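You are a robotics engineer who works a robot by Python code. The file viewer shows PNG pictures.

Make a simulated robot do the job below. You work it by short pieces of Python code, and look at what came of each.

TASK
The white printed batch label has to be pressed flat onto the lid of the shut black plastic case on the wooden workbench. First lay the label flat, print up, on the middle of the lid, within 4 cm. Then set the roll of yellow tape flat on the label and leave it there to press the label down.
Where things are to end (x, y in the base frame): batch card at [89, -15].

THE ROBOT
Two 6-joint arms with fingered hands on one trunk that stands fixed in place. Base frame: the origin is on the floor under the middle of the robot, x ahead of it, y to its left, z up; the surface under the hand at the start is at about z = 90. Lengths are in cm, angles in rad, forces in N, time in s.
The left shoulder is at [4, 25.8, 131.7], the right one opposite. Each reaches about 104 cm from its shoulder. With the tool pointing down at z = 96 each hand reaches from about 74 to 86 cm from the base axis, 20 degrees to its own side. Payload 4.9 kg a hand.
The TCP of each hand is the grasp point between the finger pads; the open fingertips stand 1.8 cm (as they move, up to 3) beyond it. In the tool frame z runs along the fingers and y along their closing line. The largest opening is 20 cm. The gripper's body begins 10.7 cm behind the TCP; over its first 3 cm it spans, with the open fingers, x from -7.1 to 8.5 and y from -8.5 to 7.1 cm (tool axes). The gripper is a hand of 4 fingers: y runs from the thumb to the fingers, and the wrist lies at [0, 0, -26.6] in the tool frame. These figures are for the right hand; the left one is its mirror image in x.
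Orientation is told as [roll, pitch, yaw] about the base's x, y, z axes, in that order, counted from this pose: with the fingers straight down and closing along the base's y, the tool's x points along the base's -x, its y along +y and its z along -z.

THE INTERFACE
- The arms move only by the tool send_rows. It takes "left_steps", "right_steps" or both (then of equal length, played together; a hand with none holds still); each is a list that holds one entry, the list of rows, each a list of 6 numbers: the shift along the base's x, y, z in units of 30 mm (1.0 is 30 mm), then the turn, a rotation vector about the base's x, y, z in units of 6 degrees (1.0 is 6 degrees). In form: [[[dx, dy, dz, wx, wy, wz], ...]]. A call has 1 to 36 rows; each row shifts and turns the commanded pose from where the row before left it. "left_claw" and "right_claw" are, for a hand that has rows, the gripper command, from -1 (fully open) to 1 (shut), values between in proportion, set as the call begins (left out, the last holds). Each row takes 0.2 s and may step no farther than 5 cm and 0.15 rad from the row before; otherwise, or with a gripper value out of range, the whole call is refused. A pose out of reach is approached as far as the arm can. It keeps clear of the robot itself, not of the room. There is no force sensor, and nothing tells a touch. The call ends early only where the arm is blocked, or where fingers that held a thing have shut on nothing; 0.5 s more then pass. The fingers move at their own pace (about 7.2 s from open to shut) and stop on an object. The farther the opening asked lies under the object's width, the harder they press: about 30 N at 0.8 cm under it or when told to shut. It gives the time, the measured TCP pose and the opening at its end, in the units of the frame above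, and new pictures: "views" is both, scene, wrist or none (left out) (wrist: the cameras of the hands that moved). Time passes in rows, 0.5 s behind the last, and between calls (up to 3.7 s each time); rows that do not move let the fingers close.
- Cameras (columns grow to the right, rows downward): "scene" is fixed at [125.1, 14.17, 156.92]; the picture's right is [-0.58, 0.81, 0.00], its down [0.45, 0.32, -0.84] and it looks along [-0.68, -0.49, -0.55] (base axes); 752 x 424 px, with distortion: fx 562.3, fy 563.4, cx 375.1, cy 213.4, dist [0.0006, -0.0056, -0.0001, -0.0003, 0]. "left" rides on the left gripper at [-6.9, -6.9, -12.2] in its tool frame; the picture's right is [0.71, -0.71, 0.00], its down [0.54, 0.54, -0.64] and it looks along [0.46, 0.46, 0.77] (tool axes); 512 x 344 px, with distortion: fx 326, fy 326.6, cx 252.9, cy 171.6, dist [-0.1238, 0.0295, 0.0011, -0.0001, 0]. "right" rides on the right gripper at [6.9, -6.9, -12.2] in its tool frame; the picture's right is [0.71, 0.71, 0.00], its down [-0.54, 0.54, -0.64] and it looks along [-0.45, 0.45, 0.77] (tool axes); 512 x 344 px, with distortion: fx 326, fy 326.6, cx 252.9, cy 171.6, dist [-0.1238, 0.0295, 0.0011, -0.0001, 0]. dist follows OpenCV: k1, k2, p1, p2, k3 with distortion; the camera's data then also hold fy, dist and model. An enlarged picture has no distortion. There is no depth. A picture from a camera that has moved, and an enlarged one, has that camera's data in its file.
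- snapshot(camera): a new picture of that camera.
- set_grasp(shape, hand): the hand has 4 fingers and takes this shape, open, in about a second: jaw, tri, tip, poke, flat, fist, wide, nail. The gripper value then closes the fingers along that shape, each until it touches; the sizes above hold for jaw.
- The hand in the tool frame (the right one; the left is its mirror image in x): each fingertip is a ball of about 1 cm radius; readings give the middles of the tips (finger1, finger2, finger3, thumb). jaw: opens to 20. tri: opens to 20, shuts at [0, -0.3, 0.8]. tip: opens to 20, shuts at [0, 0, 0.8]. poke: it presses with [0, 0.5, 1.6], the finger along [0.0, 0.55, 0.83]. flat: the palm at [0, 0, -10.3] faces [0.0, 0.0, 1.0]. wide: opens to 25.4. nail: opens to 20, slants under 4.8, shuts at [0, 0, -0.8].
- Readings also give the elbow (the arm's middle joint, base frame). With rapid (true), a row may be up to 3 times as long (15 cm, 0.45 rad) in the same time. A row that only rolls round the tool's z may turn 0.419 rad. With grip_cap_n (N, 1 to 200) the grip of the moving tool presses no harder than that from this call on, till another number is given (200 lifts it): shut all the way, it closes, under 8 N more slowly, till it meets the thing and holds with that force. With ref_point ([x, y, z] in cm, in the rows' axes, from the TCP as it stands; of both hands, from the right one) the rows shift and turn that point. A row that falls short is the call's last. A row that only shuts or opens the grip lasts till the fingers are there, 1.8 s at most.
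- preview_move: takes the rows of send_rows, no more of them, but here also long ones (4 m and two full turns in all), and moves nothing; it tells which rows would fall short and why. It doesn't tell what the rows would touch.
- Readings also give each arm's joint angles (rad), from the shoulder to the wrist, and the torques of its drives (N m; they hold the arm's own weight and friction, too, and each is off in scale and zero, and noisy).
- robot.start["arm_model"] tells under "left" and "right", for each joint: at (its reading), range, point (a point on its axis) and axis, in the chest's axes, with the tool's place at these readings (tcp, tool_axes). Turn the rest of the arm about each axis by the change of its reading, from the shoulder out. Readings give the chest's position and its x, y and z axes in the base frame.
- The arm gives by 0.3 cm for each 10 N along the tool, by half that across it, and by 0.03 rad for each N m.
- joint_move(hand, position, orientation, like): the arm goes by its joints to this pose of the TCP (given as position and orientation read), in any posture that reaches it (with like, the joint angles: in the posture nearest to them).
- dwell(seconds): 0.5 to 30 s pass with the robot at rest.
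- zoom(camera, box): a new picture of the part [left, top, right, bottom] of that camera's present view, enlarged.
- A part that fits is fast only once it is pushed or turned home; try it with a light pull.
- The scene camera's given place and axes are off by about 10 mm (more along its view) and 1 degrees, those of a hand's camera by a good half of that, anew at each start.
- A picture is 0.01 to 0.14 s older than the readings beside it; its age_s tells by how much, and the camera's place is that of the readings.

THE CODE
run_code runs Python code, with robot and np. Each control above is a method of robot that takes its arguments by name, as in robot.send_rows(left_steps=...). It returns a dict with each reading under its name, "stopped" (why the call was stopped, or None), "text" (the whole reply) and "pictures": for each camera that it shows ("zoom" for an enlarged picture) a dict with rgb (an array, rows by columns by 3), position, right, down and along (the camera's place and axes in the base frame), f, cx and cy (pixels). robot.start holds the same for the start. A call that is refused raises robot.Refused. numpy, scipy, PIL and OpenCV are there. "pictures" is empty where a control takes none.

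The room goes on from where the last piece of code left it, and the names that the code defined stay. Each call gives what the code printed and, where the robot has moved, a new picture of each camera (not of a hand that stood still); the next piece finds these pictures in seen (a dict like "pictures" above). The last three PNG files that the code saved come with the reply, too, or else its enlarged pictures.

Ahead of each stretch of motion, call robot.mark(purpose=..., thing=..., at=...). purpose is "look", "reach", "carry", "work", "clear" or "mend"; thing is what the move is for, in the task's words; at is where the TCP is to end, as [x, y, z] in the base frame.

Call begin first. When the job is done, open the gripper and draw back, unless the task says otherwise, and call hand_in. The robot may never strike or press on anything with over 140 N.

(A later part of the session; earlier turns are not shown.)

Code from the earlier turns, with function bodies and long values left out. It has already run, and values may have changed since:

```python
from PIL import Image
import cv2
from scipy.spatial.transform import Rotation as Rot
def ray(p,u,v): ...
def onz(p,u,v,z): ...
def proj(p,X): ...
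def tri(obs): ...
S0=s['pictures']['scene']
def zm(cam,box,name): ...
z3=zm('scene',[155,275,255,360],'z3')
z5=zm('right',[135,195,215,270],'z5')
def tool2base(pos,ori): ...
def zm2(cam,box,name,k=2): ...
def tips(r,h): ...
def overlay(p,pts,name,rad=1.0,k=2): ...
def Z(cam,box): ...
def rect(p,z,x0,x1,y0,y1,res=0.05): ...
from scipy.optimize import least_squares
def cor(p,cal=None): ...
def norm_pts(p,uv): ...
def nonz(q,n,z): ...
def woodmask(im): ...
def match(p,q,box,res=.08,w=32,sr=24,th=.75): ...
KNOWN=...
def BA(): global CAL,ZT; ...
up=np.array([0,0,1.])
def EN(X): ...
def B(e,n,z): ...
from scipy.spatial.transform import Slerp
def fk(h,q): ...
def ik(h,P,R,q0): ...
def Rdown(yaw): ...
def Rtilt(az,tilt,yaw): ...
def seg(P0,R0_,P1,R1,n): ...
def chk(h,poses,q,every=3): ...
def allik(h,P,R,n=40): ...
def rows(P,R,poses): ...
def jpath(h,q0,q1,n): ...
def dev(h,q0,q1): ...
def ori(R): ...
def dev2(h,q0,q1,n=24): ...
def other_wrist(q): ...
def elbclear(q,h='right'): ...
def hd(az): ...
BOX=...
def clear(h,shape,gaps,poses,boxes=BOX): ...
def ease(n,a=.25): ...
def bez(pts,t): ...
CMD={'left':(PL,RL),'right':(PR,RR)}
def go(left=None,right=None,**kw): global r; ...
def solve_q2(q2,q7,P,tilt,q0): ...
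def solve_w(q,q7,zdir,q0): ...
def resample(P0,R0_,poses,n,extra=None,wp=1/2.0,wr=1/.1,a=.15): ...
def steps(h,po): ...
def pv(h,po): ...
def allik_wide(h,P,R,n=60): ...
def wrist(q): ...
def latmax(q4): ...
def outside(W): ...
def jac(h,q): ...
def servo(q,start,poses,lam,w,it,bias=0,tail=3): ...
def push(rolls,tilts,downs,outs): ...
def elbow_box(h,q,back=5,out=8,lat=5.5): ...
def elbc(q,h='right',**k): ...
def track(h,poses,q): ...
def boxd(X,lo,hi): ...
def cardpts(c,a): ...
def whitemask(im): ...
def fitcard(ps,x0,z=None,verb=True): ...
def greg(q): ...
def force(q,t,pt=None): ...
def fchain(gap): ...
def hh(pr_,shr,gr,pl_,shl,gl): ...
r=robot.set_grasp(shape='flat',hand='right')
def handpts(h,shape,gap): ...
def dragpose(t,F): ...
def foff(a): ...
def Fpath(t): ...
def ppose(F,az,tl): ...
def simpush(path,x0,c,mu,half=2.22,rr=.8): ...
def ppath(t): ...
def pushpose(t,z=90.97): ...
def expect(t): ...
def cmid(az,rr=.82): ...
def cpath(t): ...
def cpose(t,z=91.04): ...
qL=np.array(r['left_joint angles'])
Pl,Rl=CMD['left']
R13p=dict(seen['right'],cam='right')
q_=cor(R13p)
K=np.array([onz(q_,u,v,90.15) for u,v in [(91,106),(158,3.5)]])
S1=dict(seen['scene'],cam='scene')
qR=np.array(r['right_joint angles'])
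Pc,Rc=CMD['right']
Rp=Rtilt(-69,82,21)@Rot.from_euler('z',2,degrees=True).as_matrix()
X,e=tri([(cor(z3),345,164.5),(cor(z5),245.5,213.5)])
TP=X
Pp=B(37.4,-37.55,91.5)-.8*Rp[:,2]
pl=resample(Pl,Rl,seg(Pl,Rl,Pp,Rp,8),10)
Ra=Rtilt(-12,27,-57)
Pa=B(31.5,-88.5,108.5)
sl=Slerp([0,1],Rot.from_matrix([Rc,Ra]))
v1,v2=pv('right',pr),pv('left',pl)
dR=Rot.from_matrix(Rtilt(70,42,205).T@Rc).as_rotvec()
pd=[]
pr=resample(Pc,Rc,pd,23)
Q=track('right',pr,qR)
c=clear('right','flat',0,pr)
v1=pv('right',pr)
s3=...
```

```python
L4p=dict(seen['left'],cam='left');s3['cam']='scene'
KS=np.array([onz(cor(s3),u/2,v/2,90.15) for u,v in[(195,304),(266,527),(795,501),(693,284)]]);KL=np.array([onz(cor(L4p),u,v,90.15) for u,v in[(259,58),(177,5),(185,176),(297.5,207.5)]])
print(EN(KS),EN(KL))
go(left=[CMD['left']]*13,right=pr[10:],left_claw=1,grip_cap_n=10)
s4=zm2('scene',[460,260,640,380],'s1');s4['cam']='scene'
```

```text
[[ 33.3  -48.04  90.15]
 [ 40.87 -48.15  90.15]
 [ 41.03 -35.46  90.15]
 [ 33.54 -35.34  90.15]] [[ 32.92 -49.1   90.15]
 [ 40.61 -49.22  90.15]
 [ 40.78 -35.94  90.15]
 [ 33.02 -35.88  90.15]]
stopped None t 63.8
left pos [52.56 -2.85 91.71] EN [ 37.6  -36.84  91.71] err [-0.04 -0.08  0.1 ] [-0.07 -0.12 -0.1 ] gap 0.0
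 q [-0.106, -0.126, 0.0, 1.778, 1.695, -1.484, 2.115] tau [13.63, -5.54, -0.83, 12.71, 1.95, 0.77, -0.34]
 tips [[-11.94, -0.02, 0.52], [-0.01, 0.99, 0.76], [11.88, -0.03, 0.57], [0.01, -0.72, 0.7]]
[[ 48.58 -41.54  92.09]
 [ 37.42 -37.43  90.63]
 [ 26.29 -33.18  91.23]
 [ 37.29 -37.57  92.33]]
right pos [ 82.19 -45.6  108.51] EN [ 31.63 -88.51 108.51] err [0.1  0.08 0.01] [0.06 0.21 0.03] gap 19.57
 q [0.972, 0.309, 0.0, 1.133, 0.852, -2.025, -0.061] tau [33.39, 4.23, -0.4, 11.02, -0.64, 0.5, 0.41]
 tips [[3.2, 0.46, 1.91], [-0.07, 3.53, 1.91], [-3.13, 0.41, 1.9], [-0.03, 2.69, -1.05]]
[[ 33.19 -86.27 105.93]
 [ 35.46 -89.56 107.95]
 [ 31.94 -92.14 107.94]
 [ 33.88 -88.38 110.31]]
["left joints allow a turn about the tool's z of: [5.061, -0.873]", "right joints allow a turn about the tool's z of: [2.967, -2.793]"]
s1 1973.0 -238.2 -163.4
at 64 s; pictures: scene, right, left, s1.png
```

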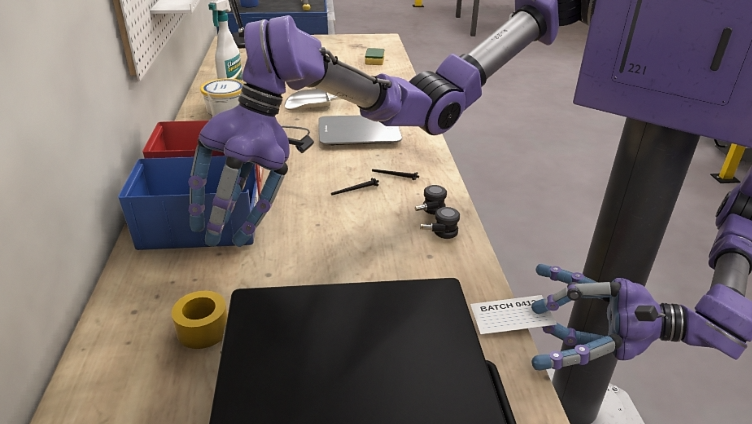

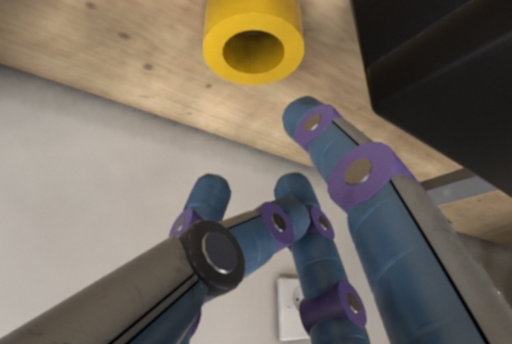

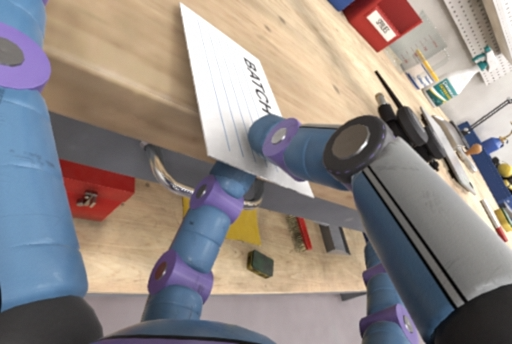

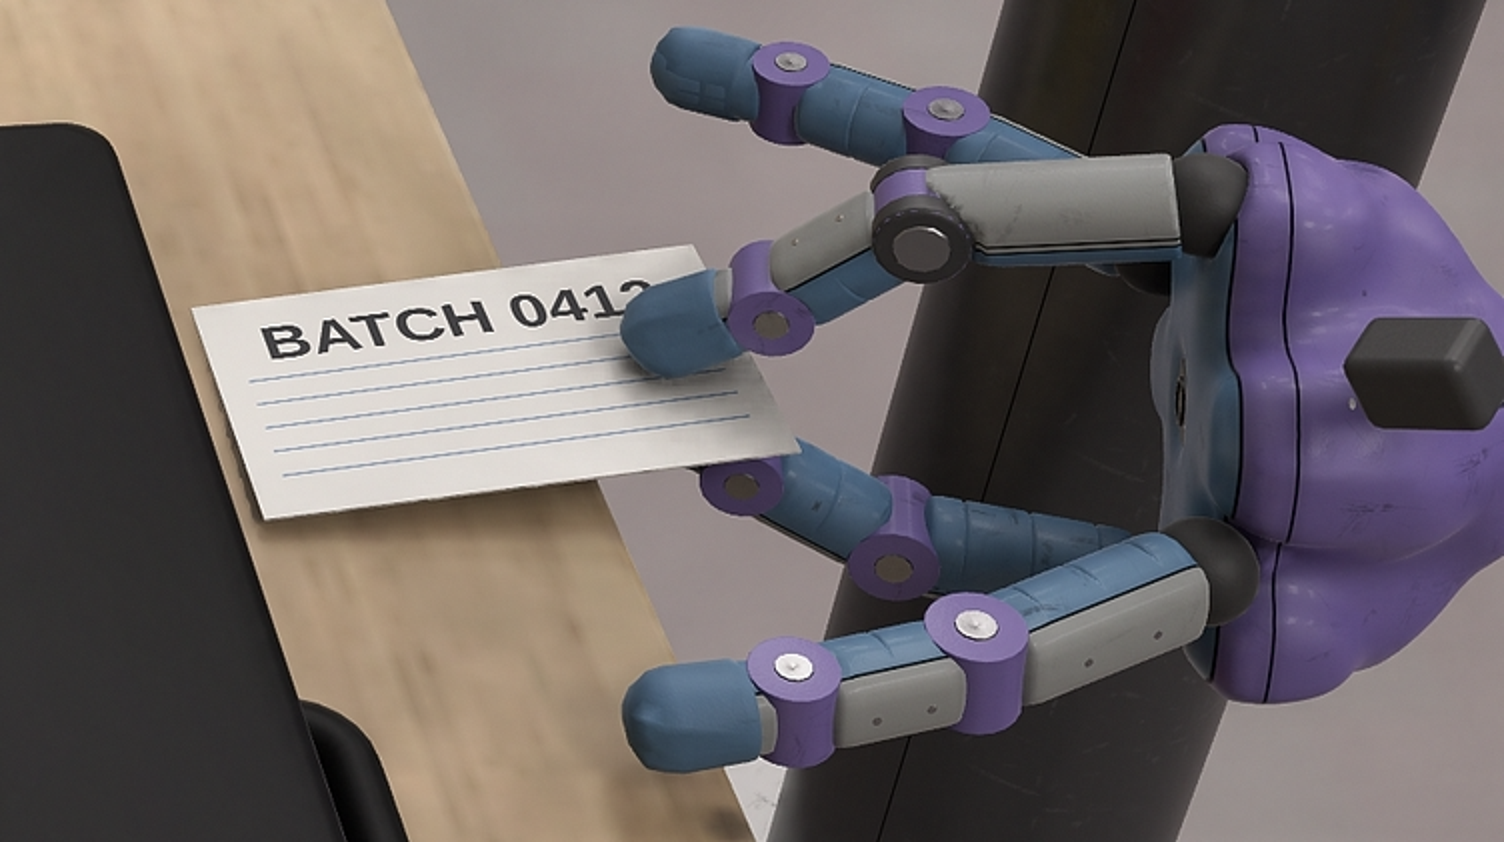

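```python
L5p=dict(seen['left'],cam='left');R14p=dict(seen['right'],cam='right')
KNOWN.append((L4p,KS+B(.15,-.1,0),np.array([(259,58),(177,5),(185,176),(297.5,207.5)])))
BA();ZT=90.
PLm,RLm=tool2base(r['left_position'],r['left_orientation'])
K3=[tri([(cor(s4),a[0]/2,a[1]/2),(cor(L5p),*b)]) for a,b in zip([(192,308),(264,520),(800,453),(692,245)],[(260,59),(180,2),(207.5,154),(313.5,196)])]
print([e for _,e in K3]);K3=np.array([k for k,_ in K3]);print(EN(K3));KT=(K3-PLm)@RLm;print(KT,KT.mean(0))
def ringfit(p,z,c0,rads=(4.2,2.55)):
    q=cor(p);im=rect(q,z,c0[0]-7,c0[0]+7,c0[1]-7,c0[1]+7,.02)
    im=im.copy()
    for ra in rads: cv2.circle(im,(350,350),int(ra/.02),(255,0,0),1)
    return im
print(onz(cor(R14p),253,52.5,94.73),onz(cor(R14p),253,13,94.73),onz(cor(R14p),253,85,94.73),onz(cor(R14p),203,49,94.73),onz(cor(R14p),304.5,49,94.73),TP)
Image.fromarray(np.hstack([ringfit(R14p,94.73,TP),ringfit(z3,94.73,TP)])).save('ring.png')
```

```text
known [ 0.09 -0.02 -0.13 -0.04 -0.05  0.03  0.12  0.09]
known [-0.17 -0.05 -0.05 -0.09  0.03 -0.11 -0.1  -0.1 ]
known [-0.06 -0.07 -0.18 -0.16]
known [ 0.06 -0.16  0.21 -0.12]
known [ 0.02  0.14 -0.11 -0.01 -0.11  0.04 -0.1   0.13]
pair 96 0.017391482323304785
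pair 26 0.017734736205664348
pair 13 0.027521955556522926
pair 11 0.038932491771912936
pair 14 0.03233121186945809
pair 15 0.04531558947959269
scene [-0.3   0.   -1.33] [-0.43  0.08 -0.93]
right [ 0.12 -0.74  0.63] [-0.04  0.23  0.18]
left [-0.49  0.36 -0.03] [-0.12  0.38 -0.39]
ZT 89.97939967820139 0.04579155053508071
[[0.03, 0.03], [0.02, 0.02], [0.0, 0.0], [0.04, 0.04]]
[[ 33.46 -48.16  90.21]
 [ 40.91 -48.25  90.47]
 [ 41.12 -35.71  91.83]
 [ 33.65 -35.67  91.52]]
[[-0.07 -0.16 12.15]
 [-7.08  0.18  9.62]
 [-2.9   0.3  -2.28]
 [ 4.11 -0.    0.3 ]] [-1.49  0.08  4.95]
[ 88.77 -46.73  94.73] [ 84.81 -45.91  94.73] [ 93.   -47.61  94.73] [ 87.48 -50.66  94.73] [ 89.22 -42.5   94.73] [ 88.64 -46.49  94.73]
at 64 s; pictures: ring.png
```

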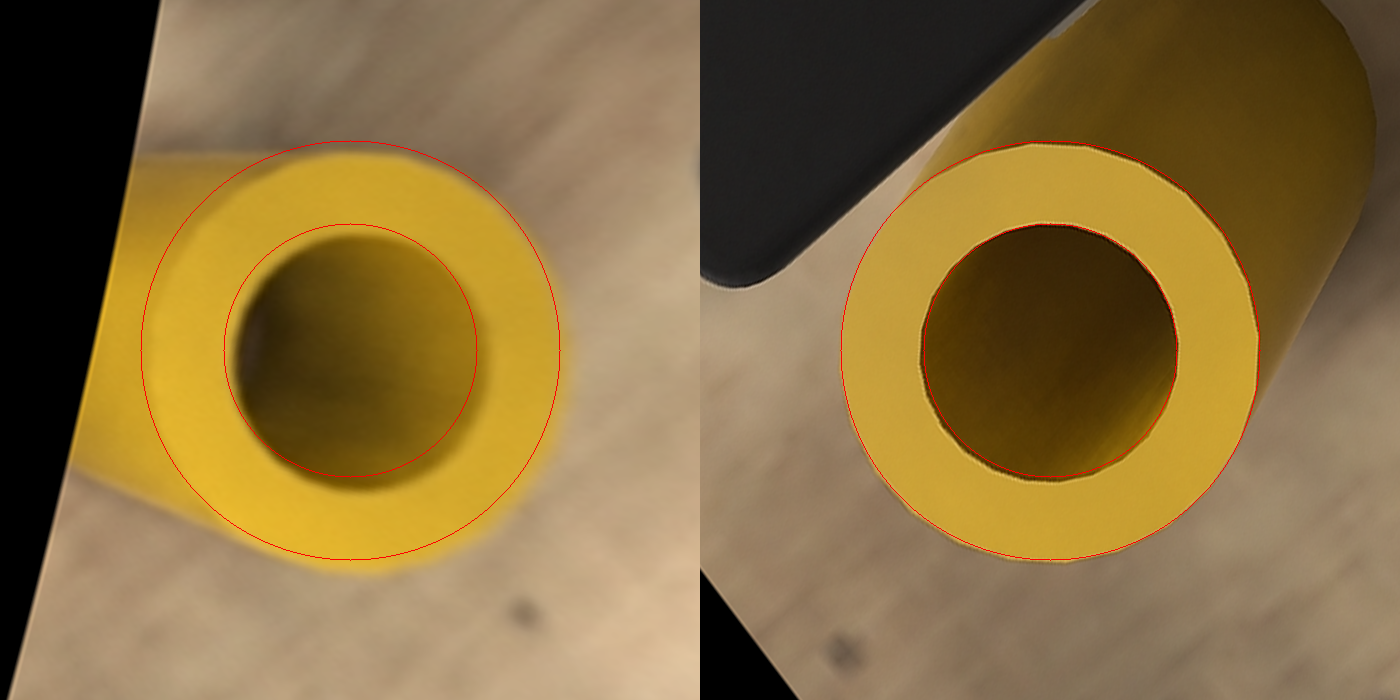

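```python
TP=np.array([88.75,-46.65,94.8]);ZL=102.2;GOAL=np.array([89,-15,ZL])
print(tri([(cor(S0),464/2,578/2),(cor(R14p),372,111)]),EN(onz(cor(R14p),372,111,ZL)))
_hp2=handpts
def handpts(h,shape,gap):
    S=_hp2(h,shape,gap)
    if shape=='tip' and gap<4.9:
        S=np.vstack([S,[[sg*x,0,z,1.3] for sg in(1,-1) for x,z in((11.9,.55),(10.5,-2),(9,-5))]])
    return S
uT=KT[0]+KT[1]-KT[2]-KT[3];uT[1]=0;uT/=np.linalg.norm(uT);wT=np.array([0,-1.,0]);CT=np.stack([uT,np.cross(wT,uT),wT],1)
farT=(KT[0]+KT[1])/2*[1,0,1]
def cardpose(az,th,far):
    u=hd(az)*np.cos(np.radians(th))-up*np.sin(np.radians(th));v=hd(az+90);R=np.stack([u,v,np.cross(u,v)],1)@CT.T
    return far-R@farT,R
AZC=-38
Pl,Rl=CMD['left'];qL=np.array(r['left_joint angles'])
far=GOAL+6.6*hd(AZC)
Pe,Re=cardpose(AZC,24,far+1.5*up)
sl=Slerp([0,1],Rot.from_matrix([Rl,Re]))
pd=[(bez([Pl,Pl+B(3,2,9),B(46,-33,113),Pe+B(-2,12,6),Pe],t),sl(np.clip((t-.15)/.85,0,1)**1.2).as_matrix()) for t in np.linspace(0,1,61)[1:]]
pl=resample(Pl,Rl,pd,26)
Q=track('left',pl,qL);print(Q[:,1],Q[-1])
print(clear('left','tip',0,pl),steps('left',pl),pv('left',pl))
def cardin(P,R):
    return np.array([(KT[0]*a+KT[3]*(1-a))*b+(KT[1]*a+KT[2]*(1-a))*(1-b) for a in np.linspace(0,1,7) for b in(0,.5,1)])@R.T+P
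for k in('case','handle'):print(k,np.array([boxd(EN(cardin(*p)),*BOX[k]).min() for p in pl]).round(1))
print(np.array([cardin(*p)[:,2].min() for p in pl]).round(1))
print('set down',clear('left','tip',0,[cardpose(AZC,24,far+.15*up)]))
Rg=Rtilt(-14,24.5,-59);Pg=np.array([TP[0],TP[1],92.95])-.8*Rg[:,2]
Pc,Rc=CMD['right'];sl=Slerp([0,1],Rot.from_matrix([Rc,Rg]))
pr=[(bez([Pc,Pg+11*up,Pg+1.0*up],t**1.3),sl(t).as_matrix()) for t in np.clip(ease(26),0,1)]
gp=np.maximum(11,20-np.arange(26)*.2*2.5)
def tapeclear(P,R,g,c=TP):
    S=handpts('right','jaw',g);X=S[:,:3]@R.T+P
    return (np.hypot(np.maximum(0,np.linalg.norm(X[:,:2]-c[:2],axis=1)-4.2),np.maximum(0,X[:,2]-c[2]))-S[:,3]).min()
print(clear('right','jaw',gp,pr),min(tapeclear(*p,g) for p,g in zip(pr,gp)),pv('right',pr+[(Pg,Rg)]),track('right',pr+[(Pg,Rg)],r['right_joint angles'])[-1])
```

```text
(array([ 87.64, -38.49, 102.34]), [0.02, 0.02]) [ 40.63 -86.9  102.2 ]
[-0.12 -0.11 -0.1  -0.08 -0.06 -0.05 -0.04 -0.04 -0.04 -0.05 -0.07 -0.09
 -0.11 -0.13 -0.15 -0.17 -0.18 -0.2  -0.21 -0.22 -0.24 -0.25 -0.25 -0.26
 -0.26 -0.26] [ 0.92 -0.26  0.    0.86  1.11 -1.23  2.61]
{'bench': (1.07, 0), 'case': (2.1, 25), 'handle': (5.99, 25), 'bin': (37.29, 25), 'castor': (15.99, 0), 'pin': (19.76, 0)} (np.float64(2.18), np.float64(0.021)) every row is in reach
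case [4.7 4.9 5.2 5.4 5.5 5.5 5.1 4.5 3.7 3.4 3.7 4.4 4.9 5.4 5.6 5.7 5.7 5.5
 5.2 4.8 4.2 3.5 2.7 2.1 1.6 1.3]
handle [ 8.5  7.9  7.1  6.4  5.6  4.6  3.5  3.   3.6  4.8  5.8  6.6  7.3  8.2
  8.9  9.5 10.1 10.7 11.1 11.5 11.8 12.4 13.  13.6 14.  14.2]
[ 90.5  91.4  92.9  94.9  96.8  98.7 100.4 102.  103.4 104.7 105.7 106.6
 107.1 107.6 107.8 107.9 107.9 107.7 107.4 107.  106.4 105.7 104.9 104.3
 103.8 103.5]
set down {'bench': (12.95, 0), 'case': (0.75, 0), 'handle': (4.68, 0), 'bin': (37.04, 0), 'castor': (32.67, 0), 'pin': (32.77, 0)}
{'bench': (1.04, 25), 'case': (1.64, 25), 'handle': (28.95, 0), 'bin': (7.08, 0), 'castor': (30.99, 0), 'pin': (28.32, 25)} 1.0140710486857243 every row is in reach [ 1.22  0.24  0.    0.32  0.44 -1.32 -0.4 ]
at 64 s; pictures: scene
```

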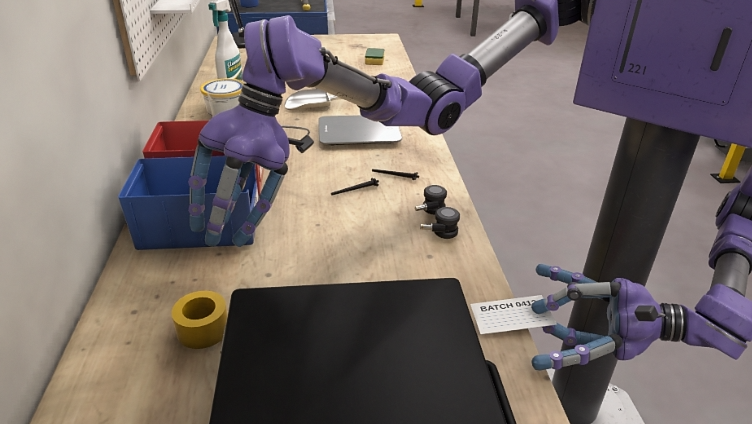

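```python
robot.mark(purpose='carry',thing='white printed batch label',at=(Pe-1.4*up).tolist())
go(left=pl[:3])
s5=zm2('scene',[460,240,640,360],'s1');s5['cam']='scene'
```

```text
stopped None t 64.9
left pos [53.04 -1.72 94.49] EN [ 38.7  -36.31  94.49] err [ 0.07 -0.02  0.06] [-0.07 -0.12 -0.1 ] gap 0.0
 q [-0.093, -0.101, 0.0, 1.838, 1.702, -1.503, 2.201] tau [14.48, -6.33, -1.14, 12.7, 2.05, 0.95, -0.36]
 tips [[-11.56, -0.01, 0.58], [-0.01, 0.99, 0.76], [11.57, -0.04, 0.56], [0.01, -0.72, 0.7]]
[[ 49.31 -40.93  94.84]
 [ 38.53 -36.9   93.41]
 [ 27.69 -32.75  94.04]
 [ 38.39 -37.04  95.11]]
["left joints allow a turn about the tool's z of: [5.061, -0.698]"]
s1 1973.0 -238.0 -93.2
at 65 s; pictures: scene, left, s1.png
```

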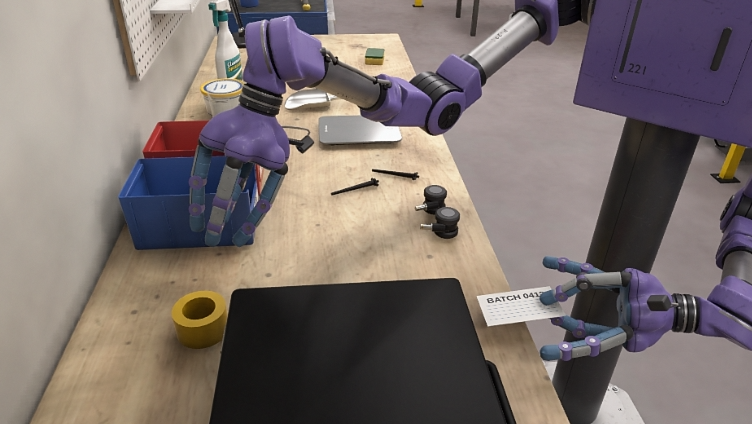

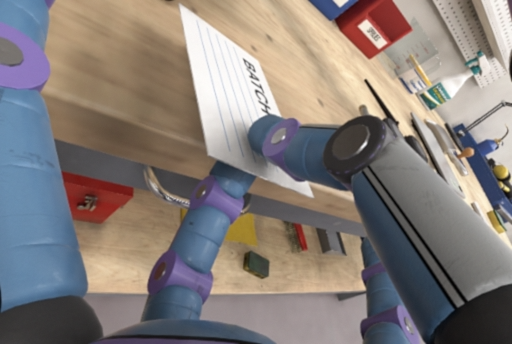

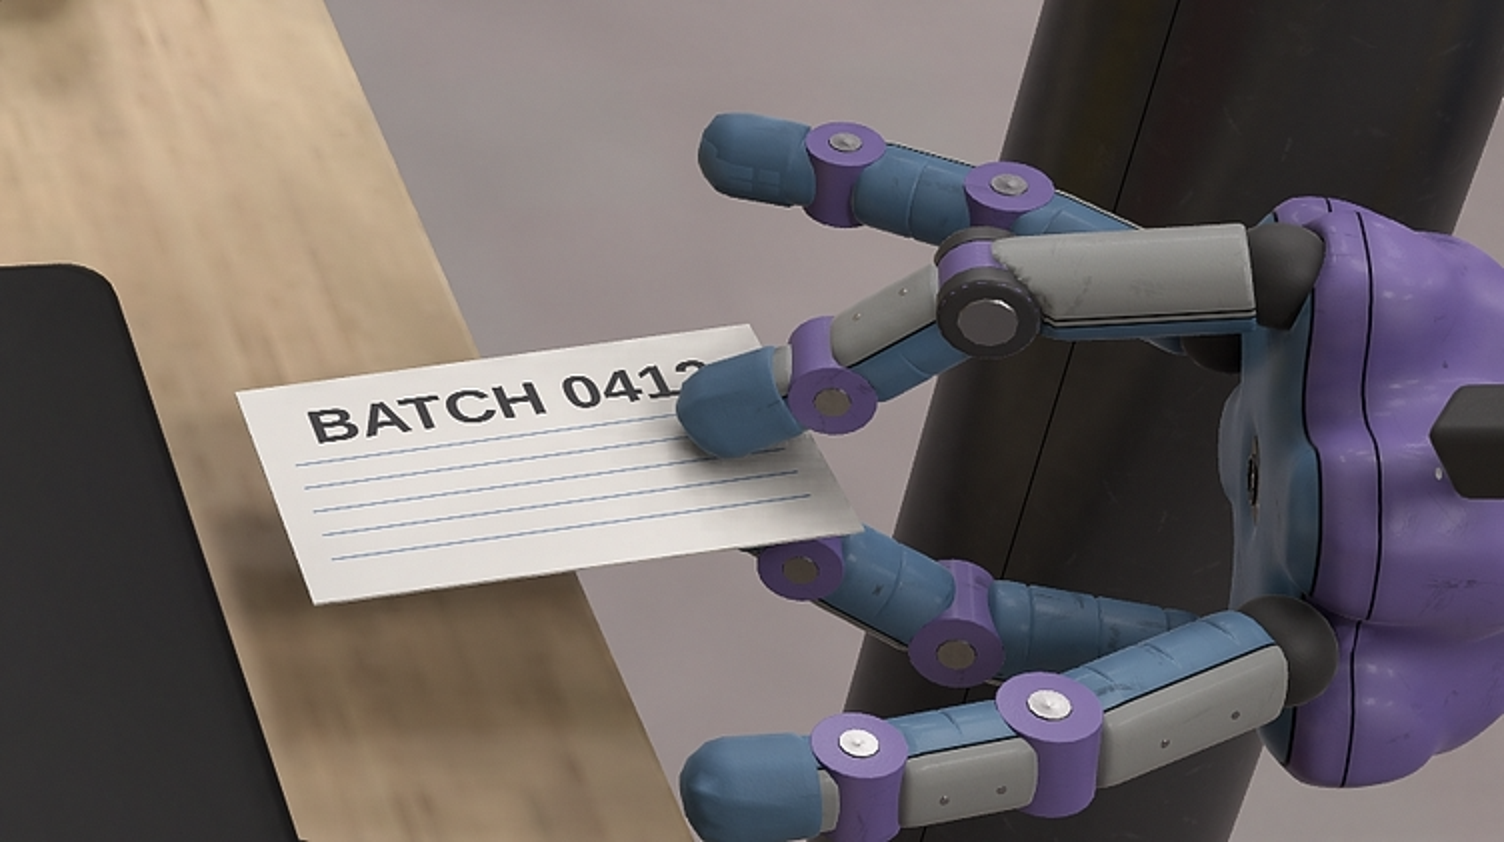

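```python
pr=[(bez([Pc,Pg+11*up,Pg+1.0*up],t**1.3),sl(t).as_matrix()) for t in np.clip(ease(23),0,1)]
gp=np.maximum(11,20-np.arange(23)*.2*2.5)
c=clear('right','jaw',gp,pr);print(c,min(tapeclear(*p,g) for p,g in zip(pr,gp)))
assert c['case'][0]>1.4
r=robot.set_grasp(shape='jaw',hand='right');print(r['right_fingertips'],r['left_fingertips'])
go(left=pl[3:],right=pr,right_claw=-0.1)
s6=zm2('scene',[230,270,500,424],'s1');s6['cam']='scene'
```

```text
{'bench': (1.04, 22), 'case': (1.64, 22), 'handle': (28.95, 0), 'bin': (7.08, 0), 'castor': (30.99, 22), 'pin': (28.32, 22)} 1.0141455265567627
[[10.73, -0.02, 0.94], [-0.02, 10.7, 0.91], [-10.81, 0.02, 0.93], [0.03, -10.3, 1.15]] [[-11.56, -0.01, 0.58], [-0.01, 0.99, 0.76], [11.57, -0.04, 0.56], [0.01, -0.72, 0.7]]
stopped None t 71.1
left pos [ 86.04 -12.36 108.21] EN [ 56.47 -66.09 108.21] err [-0.07  0.07 -0.15] [-0.02 -0.05 -0.12] gap 0.0
 q [0.922, -0.264, 0.0, 0.862, 1.117, -1.229, 2.608] tau [33.63, -8.17, -0.23, 13.34, 1.35, 1.14, -0.33]
 tips [[-11.56, -0.01, 0.58], [-0.01, 0.99, 0.76], [11.57, -0.04, 0.56], [0.01, -0.72, 0.7]]
[[ 67.73 -68.07 106.44]
 [ 56.27 -66.38 107.01]
 [ 45.   -65.16 109.59]
 [ 56.39 -67.01 108.6 ]]
right pos [ 88.38 -46.67  94.7 ] EN [ 35.57 -93.4   94.7 ] err [-0.05 -0.1   0.02] [ 0.14  0.18 -0.04] gap 10.95
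 q [1.211, 0.243, 0.0, 0.354, 0.463, -1.36, -0.384] tau [36.48, 2.24, -0.36, 11.73, -0.53, 0.25, 0.41]
 tips [[6.5, -0.04, 0.86], [0.09, 6.41, 0.74], [-6.44, 0.02, 0.79], [-0.06, -6.49, 0.82]]
[[ 37.14 -87.62  92.02]
 [ 41.84 -94.39  95.87]
 [ 34.39 -99.68  95.85]
 [ 29.6  -92.9   92.08]]
["left joints allow a turn about the tool's z of: [5.585, -0.349]", "right joints allow a turn about the tool's z of: [3.316, -2.618]"]
s1 1538.5 403.4 -154.6
at 71 s; pictures: scene, right, left, s1.png
```

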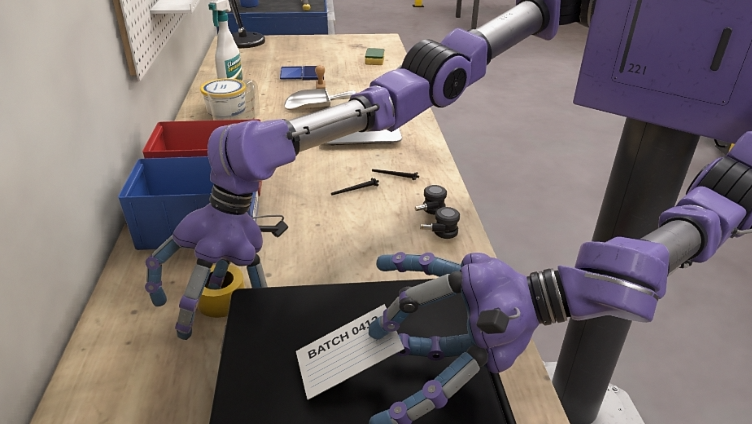

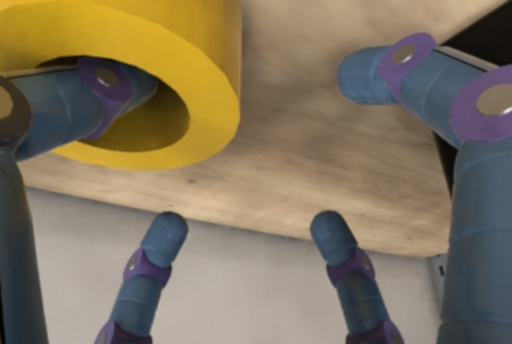

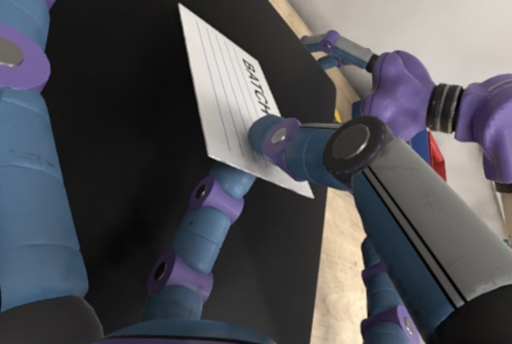

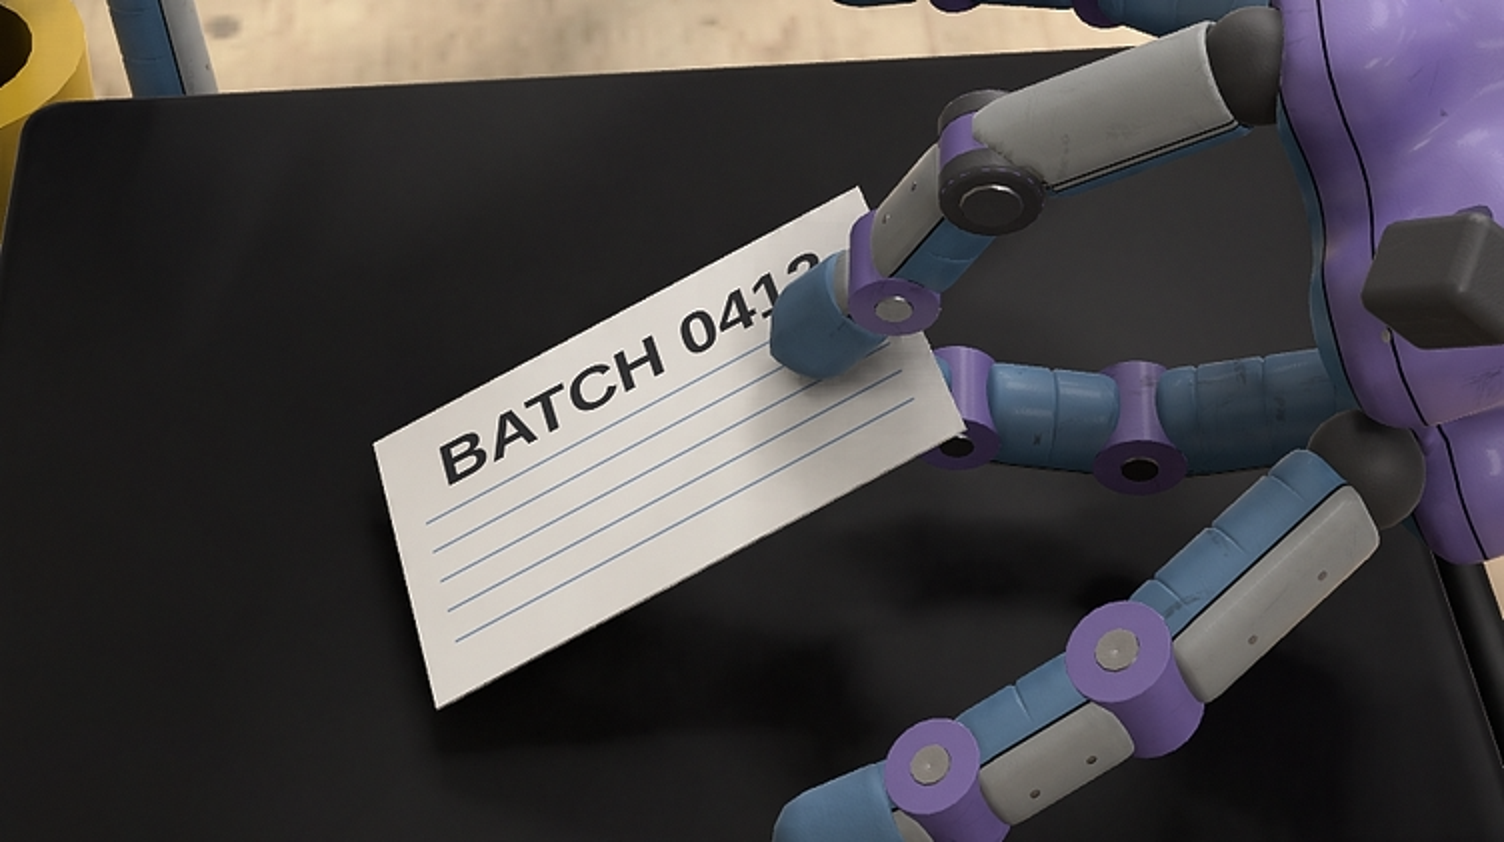

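```python
R15p=dict(seen['right'],cam='right');L6p=dict(seen['left'],cam='left')
print(r['text'])
s7=zm2('scene',[130,220,310,350],'s1');s7['cam']='scene'
l2=zm2('left',[290,10,400,150],'l2');l2['cam']='left'
Image.fromarray(R15p['rgb']).resize((1024,688),Image.BICUBIC).save('r11.png')
print(force(r['right_joint angles'],r['right_joint torques'],np.zeros(3)))
```

```text
t: 71.1
left_position: [86.04, -12.36, 108.21]
left_orientation: [-1.174, 0.135, 0.594]
left_finger_gap: 0.0
left_shape: tip
left_fingertips: [[-11.56, -0.01, 0.58], [-0.01, 0.99, 0.76], [11.57, -0.04, 0.56], [0.01, -0.72, 0.7]]
left_joint angles: [0.922, -0.264, 0.0, 0.862, 1.117, -1.229, 2.608]
left_joint torques: [33.63, -8.17, -0.23, 13.34, 1.35, 1.14, -0.33]
left_elbow: [34.9, 16.13, 112.32]
right_position: [88.38, -46.67, 94.7]
right_orientation: [0.31, -0.294, -1.077]
right_finger_gap: 10.95
right_shape: jaw
right_fingertips: [[6.5, -0.04, 0.86], [0.09, 6.41, 0.74], [-6.44, 0.02, 0.79], [-0.06, -6.49, 0.82]]
right_joint angles: [1.211, 0.243, 0.0, 0.354, 0.463, -1.36, -0.384]
right_joint torques: [36.48, 2.24, -0.36, 11.73, -0.53, 0.25, 0.41]
right_elbow: [38.94, -34.7, 121.86]
left joints allow a turn about the tool's z of: [5.585, -0.349]
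right joints allow a turn about the tool's z of: [3.316, -2.618]
chest position: [-0.03, -0.05, 131.56]
chest axes: [[1.0, 0.0, 0.0], [0.0, 1.0, 0.0], [0.0, 0.0, 1.0]]
s1 1823.2 878.7 -21.5
l2 753.8 32.7 395.5
(array([ 1.43, -0.42,  0.28]), array([-0.9 , -0.23, -0.45,  0.02, -0.31, -0.01]), array([-0.14, -0.1 ,  0.09, -0.01, -0.  , -0.01]))
at 71 s; pictures: s1.png, l2.png, r11.png
```

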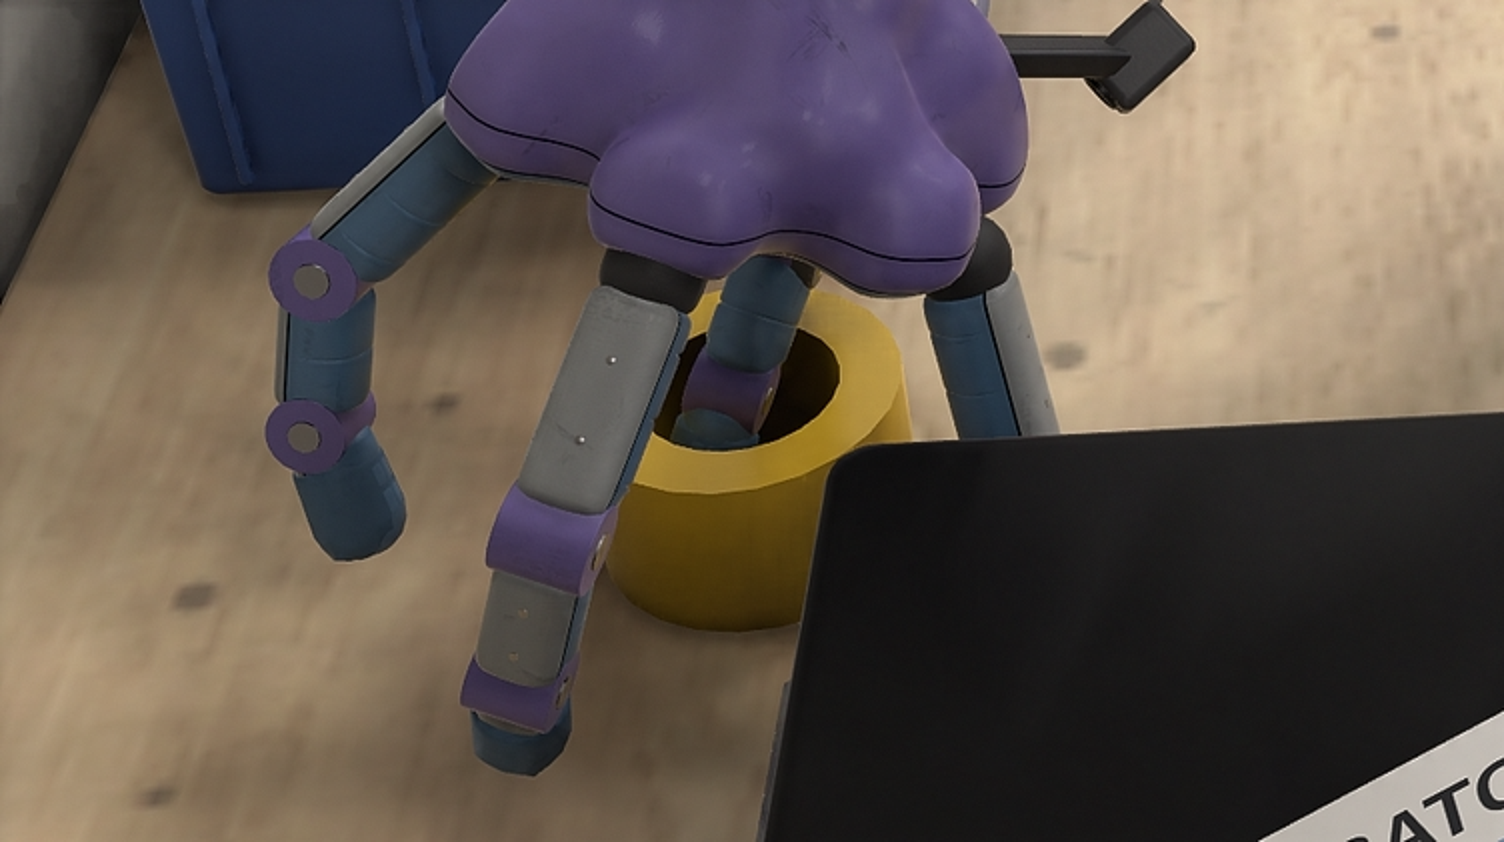

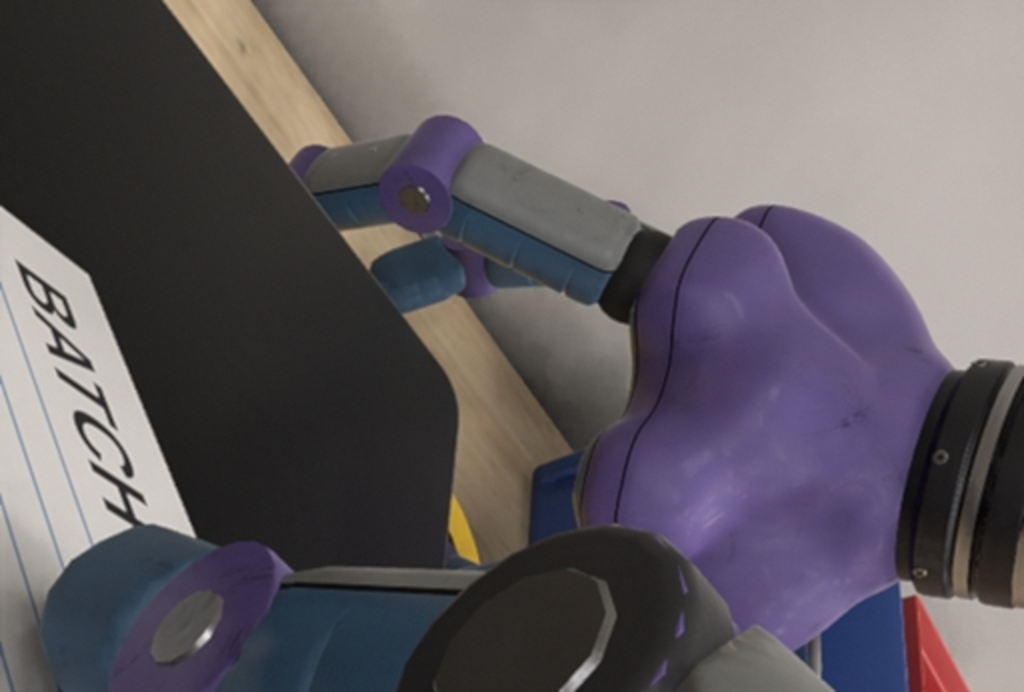

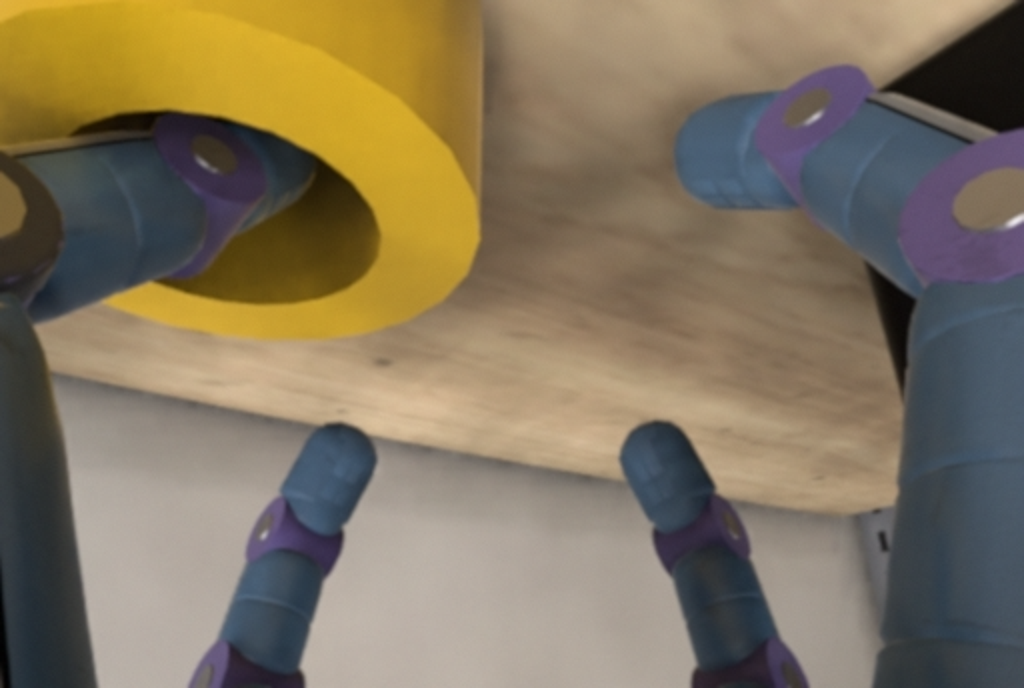

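```python
def circ(obs,z0=94.8):
    def f(x): return [np.linalg.norm(onz(cor(p),u,v,x[2])[:2]-x[:2])-ra for p,pts,ra in obs for u,v in pts]+[(x[2]-z0)*.3]
    o=least_squares(f,[83,-50,z0]);print(o.x,EN(o.x),np.abs(o.fun).max());return o.x
TP=circ([(R15p,np.array([(479,240),(300,338),(400,100),(120,3),(250,20),(440,300)])/2,4.2),(R15p,np.array([(380,235),(260,302),(160,110),(340,175)])/2,2.55),
 (s7,np.array([(700,492),(903,365),(870,315),(830,465)])/2,4.2),(s7,np.array([(839,372),(715,450),(790,428)])/2,2.55)])
print(EN(tips(r,'right'))[3]-EN(TP))
PLm,RLm=tool2base(r['left_position'],r['left_orientation'])
K3=[tri([(cor(s6),a[0]/2,a[1]/2),(cor(L6p),*b)]) for a,b in zip([(374,444),(436,709),(966,429),(858,187)],[(259,60),(178,3),(208,154),(314,197)])]
print([e for _,e in K3]);K3=np.array([k for k,_ in K3]);print(K3)
Pc,Rc=CMD['right'];Pl,Rl=CMD['left']
dd=(TP-tips(r,'right')[3])*[1,1,0]*.3
pr=[(Pc+dd*min(1,2*t)+5.5*t*up,Rc) for t in ease(5)]
pl=[(Pl-1.15*t*up,Rl) for t in ease(5)]
print(pv('right',pr),pv('left',pl),clear('right','jaw',11,pr))
robot.mark(purpose='carry',thing='white printed batch label',at=pl[-1][0].tolist())
go(left=pl,right=pr)
```

```text
[ 82.25 -49.55  94.81] [ 29.07 -91.52  94.81] 0.2553668756281988
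[ 0.53 -1.38 -2.73]
[[0.09, 0.09], [0.04, 0.04], [0.03, 0.03], [0.0, 0.0]]
[[ 91.67 -21.96 103.68]
 [ 96.18 -16.06 103.33]
 [ 87.04  -8.9  108.55]
 [ 82.56 -14.87 108.75]]
every row is in reach every row is in reach {'bench': (1.71, 0), 'case': (1.68, 0), 'handle': (31.04, 2), 'bin': (11.08, 2), 'castor': (31.04, 0), 'pin': (28.42, 0)}
stopped None t 72.4
left pos [ 86.14 -12.42 106.98] EN [ 56.5  -66.2  106.98] err [ 0.03  0.01 -0.23] [-0.02 -0.05 -0.12] gap 0.0
 q [0.92, -0.262, 0.0, 0.84, 1.122, -1.208, 2.576] tau [33.23, -8.09, -1.32, 13.02, 1.38, 0.96, -0.24]
 tips [[-11.56, -0.01, 0.58], [-0.01, 0.99, 0.76], [11.57, -0.04, 0.56], [0.01, -0.72, 0.7]]
[[ 67.77 -68.18 105.21]
 [ 56.31 -66.49 105.78]
 [ 45.04 -65.27 108.36]
 [ 56.43 -67.12 107.37]]
right pos [ 88.06 -46.59 100.29] EN [ 35.39 -93.13 100.29] err [ 0.03 -0.23  0.11] [ 0.14  0.18 -0.04] gap 10.96
 q [1.18, 0.251, 0.0, 0.553, 0.55, -1.569, -0.295] tau [37.04, 2.81, -0.5, 11.8, -0.51, 0.48, 0.34]
 tips [[6.5, -0.04, 0.86], [0.09, 6.41, 0.74], [-6.44, 0.02, 0.79], [-0.06, -6.49, 0.82]]
[[ 36.95 -87.35  97.61]
 [ 41.65 -94.12 101.46]
 [ 34.2  -99.4  101.44]
 [ 29.41 -92.63  97.67]]
["left joints allow a turn about the tool's z of: [5.585, -0.349]", "right joints allow a turn about the tool's z of: [3.142, -2.618]"]
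at 72 s; pictures: scene, right, left
```

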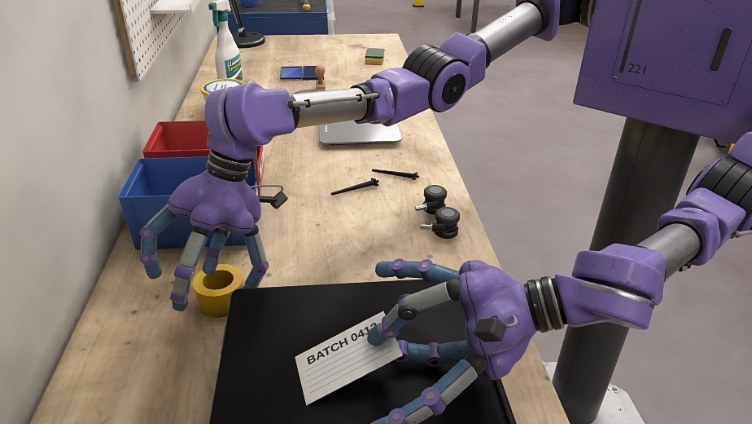

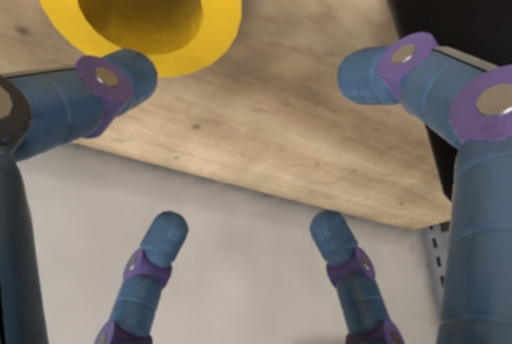

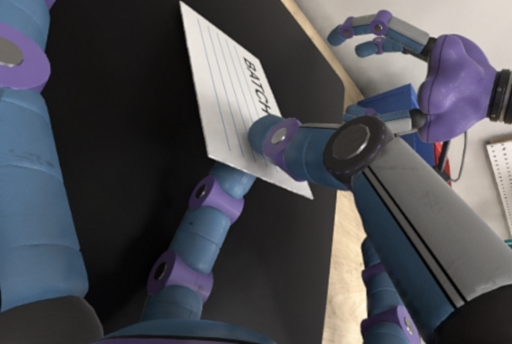

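```python
R16p=dict(seen['right'],cam='right');s8=Z('scene',[170,245,280,325])
Image.fromarray(np.hstack([ringfit(R16p,94.75,TP),ringfit(s8,94.75,TP)])).save('ring.png')
Pl,Rl=CMD['left'];qL=np.array(r['left_joint angles'])
T0_=Pl+Rl@[0,1,.8];azl=np.degrees(np.arctan2(Rl[1,2],Rl[0,2]))
pl=[];gl=[]
for i in range(1,15):
    g=min(3,i*.56);t=min(1,i/7);b=0 if i<=7 else ease(7)[i-8]
    R=Rot.from_rotvec(hd(azl+90)*np.radians(13*t+3*b)).as_matrix()@Rl
    T=T0_-.75*t*up-4.2*b*hd(AZC-6);pl.append((T-R@[0,1+g/2,.8],R));gl.append(g)
print([clear('left','tip',g,[p])['case'][0] for p,g in zip(pl,gl)],track('left',pl,qL)[[6,-1]],pv('left',pl),steps('left',pl))
```

```text
[0.96, 0.98, 1.01, 1.03, 1.06, 1.06, 1.03, 1.04, 1.06, 1.09, 1.11, 1.14, 1.16, 1.17] [[ 1.1  -0.29  0.    0.65  0.94 -1.31  2.76]
 [ 0.97 -0.29  0.    0.92  0.93 -1.52  2.9 ]] every row is in reach (np.float64(0.73), np.float64(0.032))
at 72 s; pictures: scene, ring.png
```

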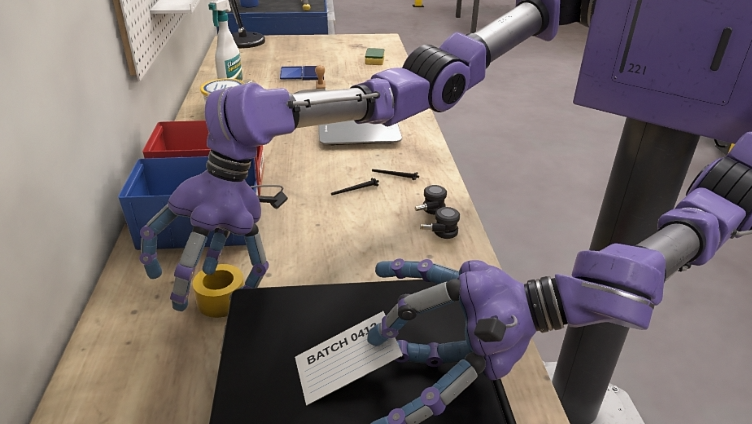

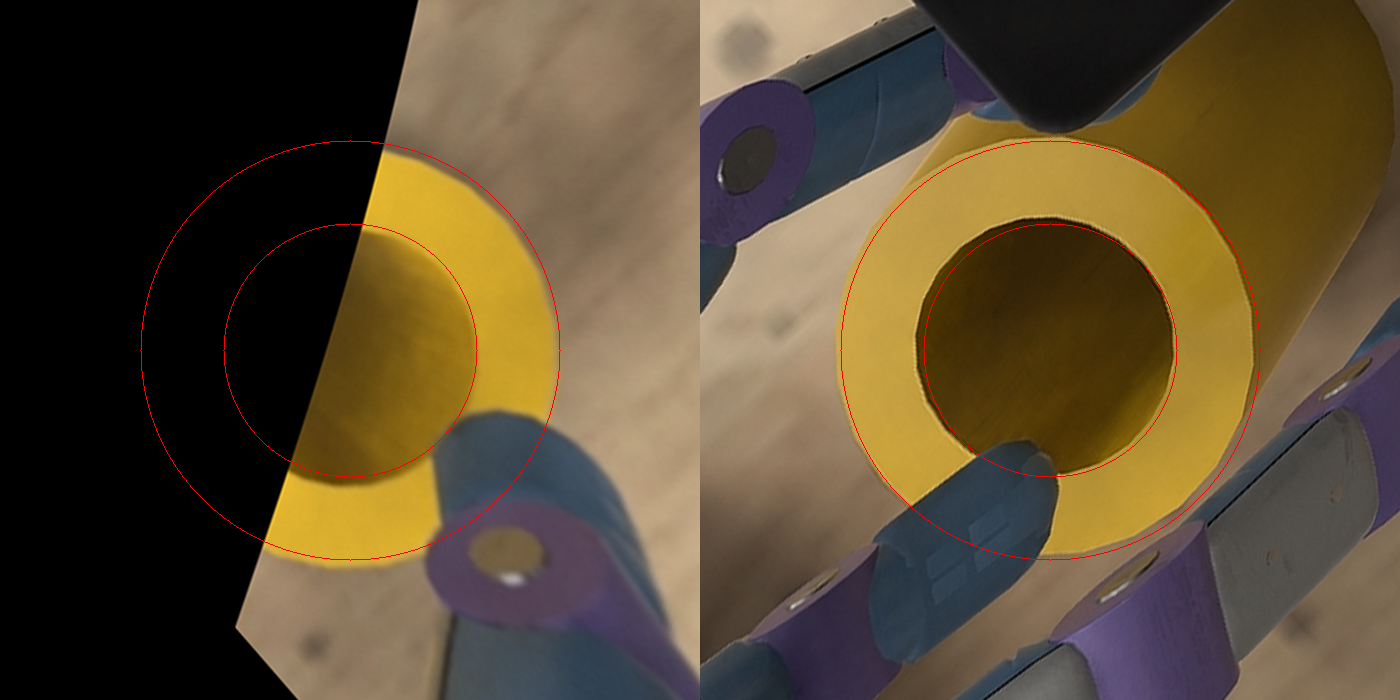

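```python
TP=np.array([82.15,-49.6,94.75])
Rg=Rtilt(-17,21,-62);Pg=np.array([TP[0],TP[1],92.75])-.8*Rg[:,2]
Rd=Rot.from_euler('z',24,degrees=True).as_matrix()@Rg;Pd=np.array([89,-15,92.75+12.5])-.8*Rd[:,2]
print(ik('right',Pg,Rg,r['right_joint angles']),ik('right',Pd,Rd,[1.13,-0.14,0,0.78,0.47,-1.76,-0.22]))
Pc,Rc=CMD['right'];sl=Slerp([0,1],Rot.from_matrix([Rc,Rg]))
pr=[(bez([Pc,Pg+6.8*up,Pg+4.5*up],t),sl(t).as_matrix()) for t in np.clip(ease(14),0,1)]
print(min(tapeclear(*p,11,TP) for p in pr),clear('right','jaw',11,pr+[(Pg+.5*up,Rg)]),pv('right',pr))
robot.mark(purpose='clear',thing='white printed batch label',at=pl[-1][0].tolist())
go(left=pl,right=pr,left_claw=0.7)
s9=zm2('scene',[230,270,500,424],'s1');s9['cam']='scene'
```

```text
(array([ 0.93,  0.32,  0.  ,  0.84,  0.69, -1.7 , -0.19]), np.float64(6.658158786832434e-14)) (array([ 1.27, -0.13,  0.  ,  0.56,  0.51, -1.77, -0.25]), np.float64(7.946078724841234e-14))
1.255321961208978 {'bench': (0.6, 14), 'case': (2.06, 0), 'handle': (31.18, 0), 'bin': (4.63, 12), 'castor': (27.24, 14), 'pin': (24.4, 14)} every row is in reach
stopped None t 75.6
left pos [ 83.97 -10.34 107.54] EN [ 56.24 -63.2  107.54] err [ 0.04  0.16 -0.13] [ 0.01 -0.25  0.16] gap 3.08
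 q [0.967, -0.293, 0.0, 0.923, 0.922, -1.517, 2.901] tau [34.14, -9.21, -0.59, 12.19, 1.3, 1.15, -0.24]
 tips [[-14.6, 0.01, -1.33], [0.02, 2.54, 0.83], [14.65, 0.01, -1.3], [0.09, -2.54, 0.75]]
[[ 70.88 -63.43 106.74]
 [ 56.03 -62.24 105.06]
 [ 41.92 -60.93 109.96]
 [ 56.13 -65.37 109.05]]
right pos [ 81.75 -49.57  97.93] EN [ 28.68 -91.2   97.93] err [-0.13 -0.05 -0.07] [ 0.03 -0.29 -0.19] gap 10.96
 q [0.956, 0.33, 0.0, 0.897, 0.74, -1.817, -0.133] tau [33.54, 5.3, -0.45, 11.53, -0.68, 0.27, 0.39]
 tips [[6.5, -0.04, 0.86], [0.09, 6.41, 0.74], [-6.44, 0.02, 0.79], [-0.06, -6.49, 0.82]]
[[ 30.49 -85.4   95.46]
 [ 34.91 -92.58  98.87]
 [ 27.18 -97.45  98.84]
 [ 22.67 -90.26  95.51]]
["left joints allow a turn about the tool's z of: [5.76, 0.0]", "right joints allow a turn about the tool's z of: [3.142, -2.793]"]
s1 1538.5 403.4 -154.6
at 76 s; pictures: scene, right, left, s1.png
```

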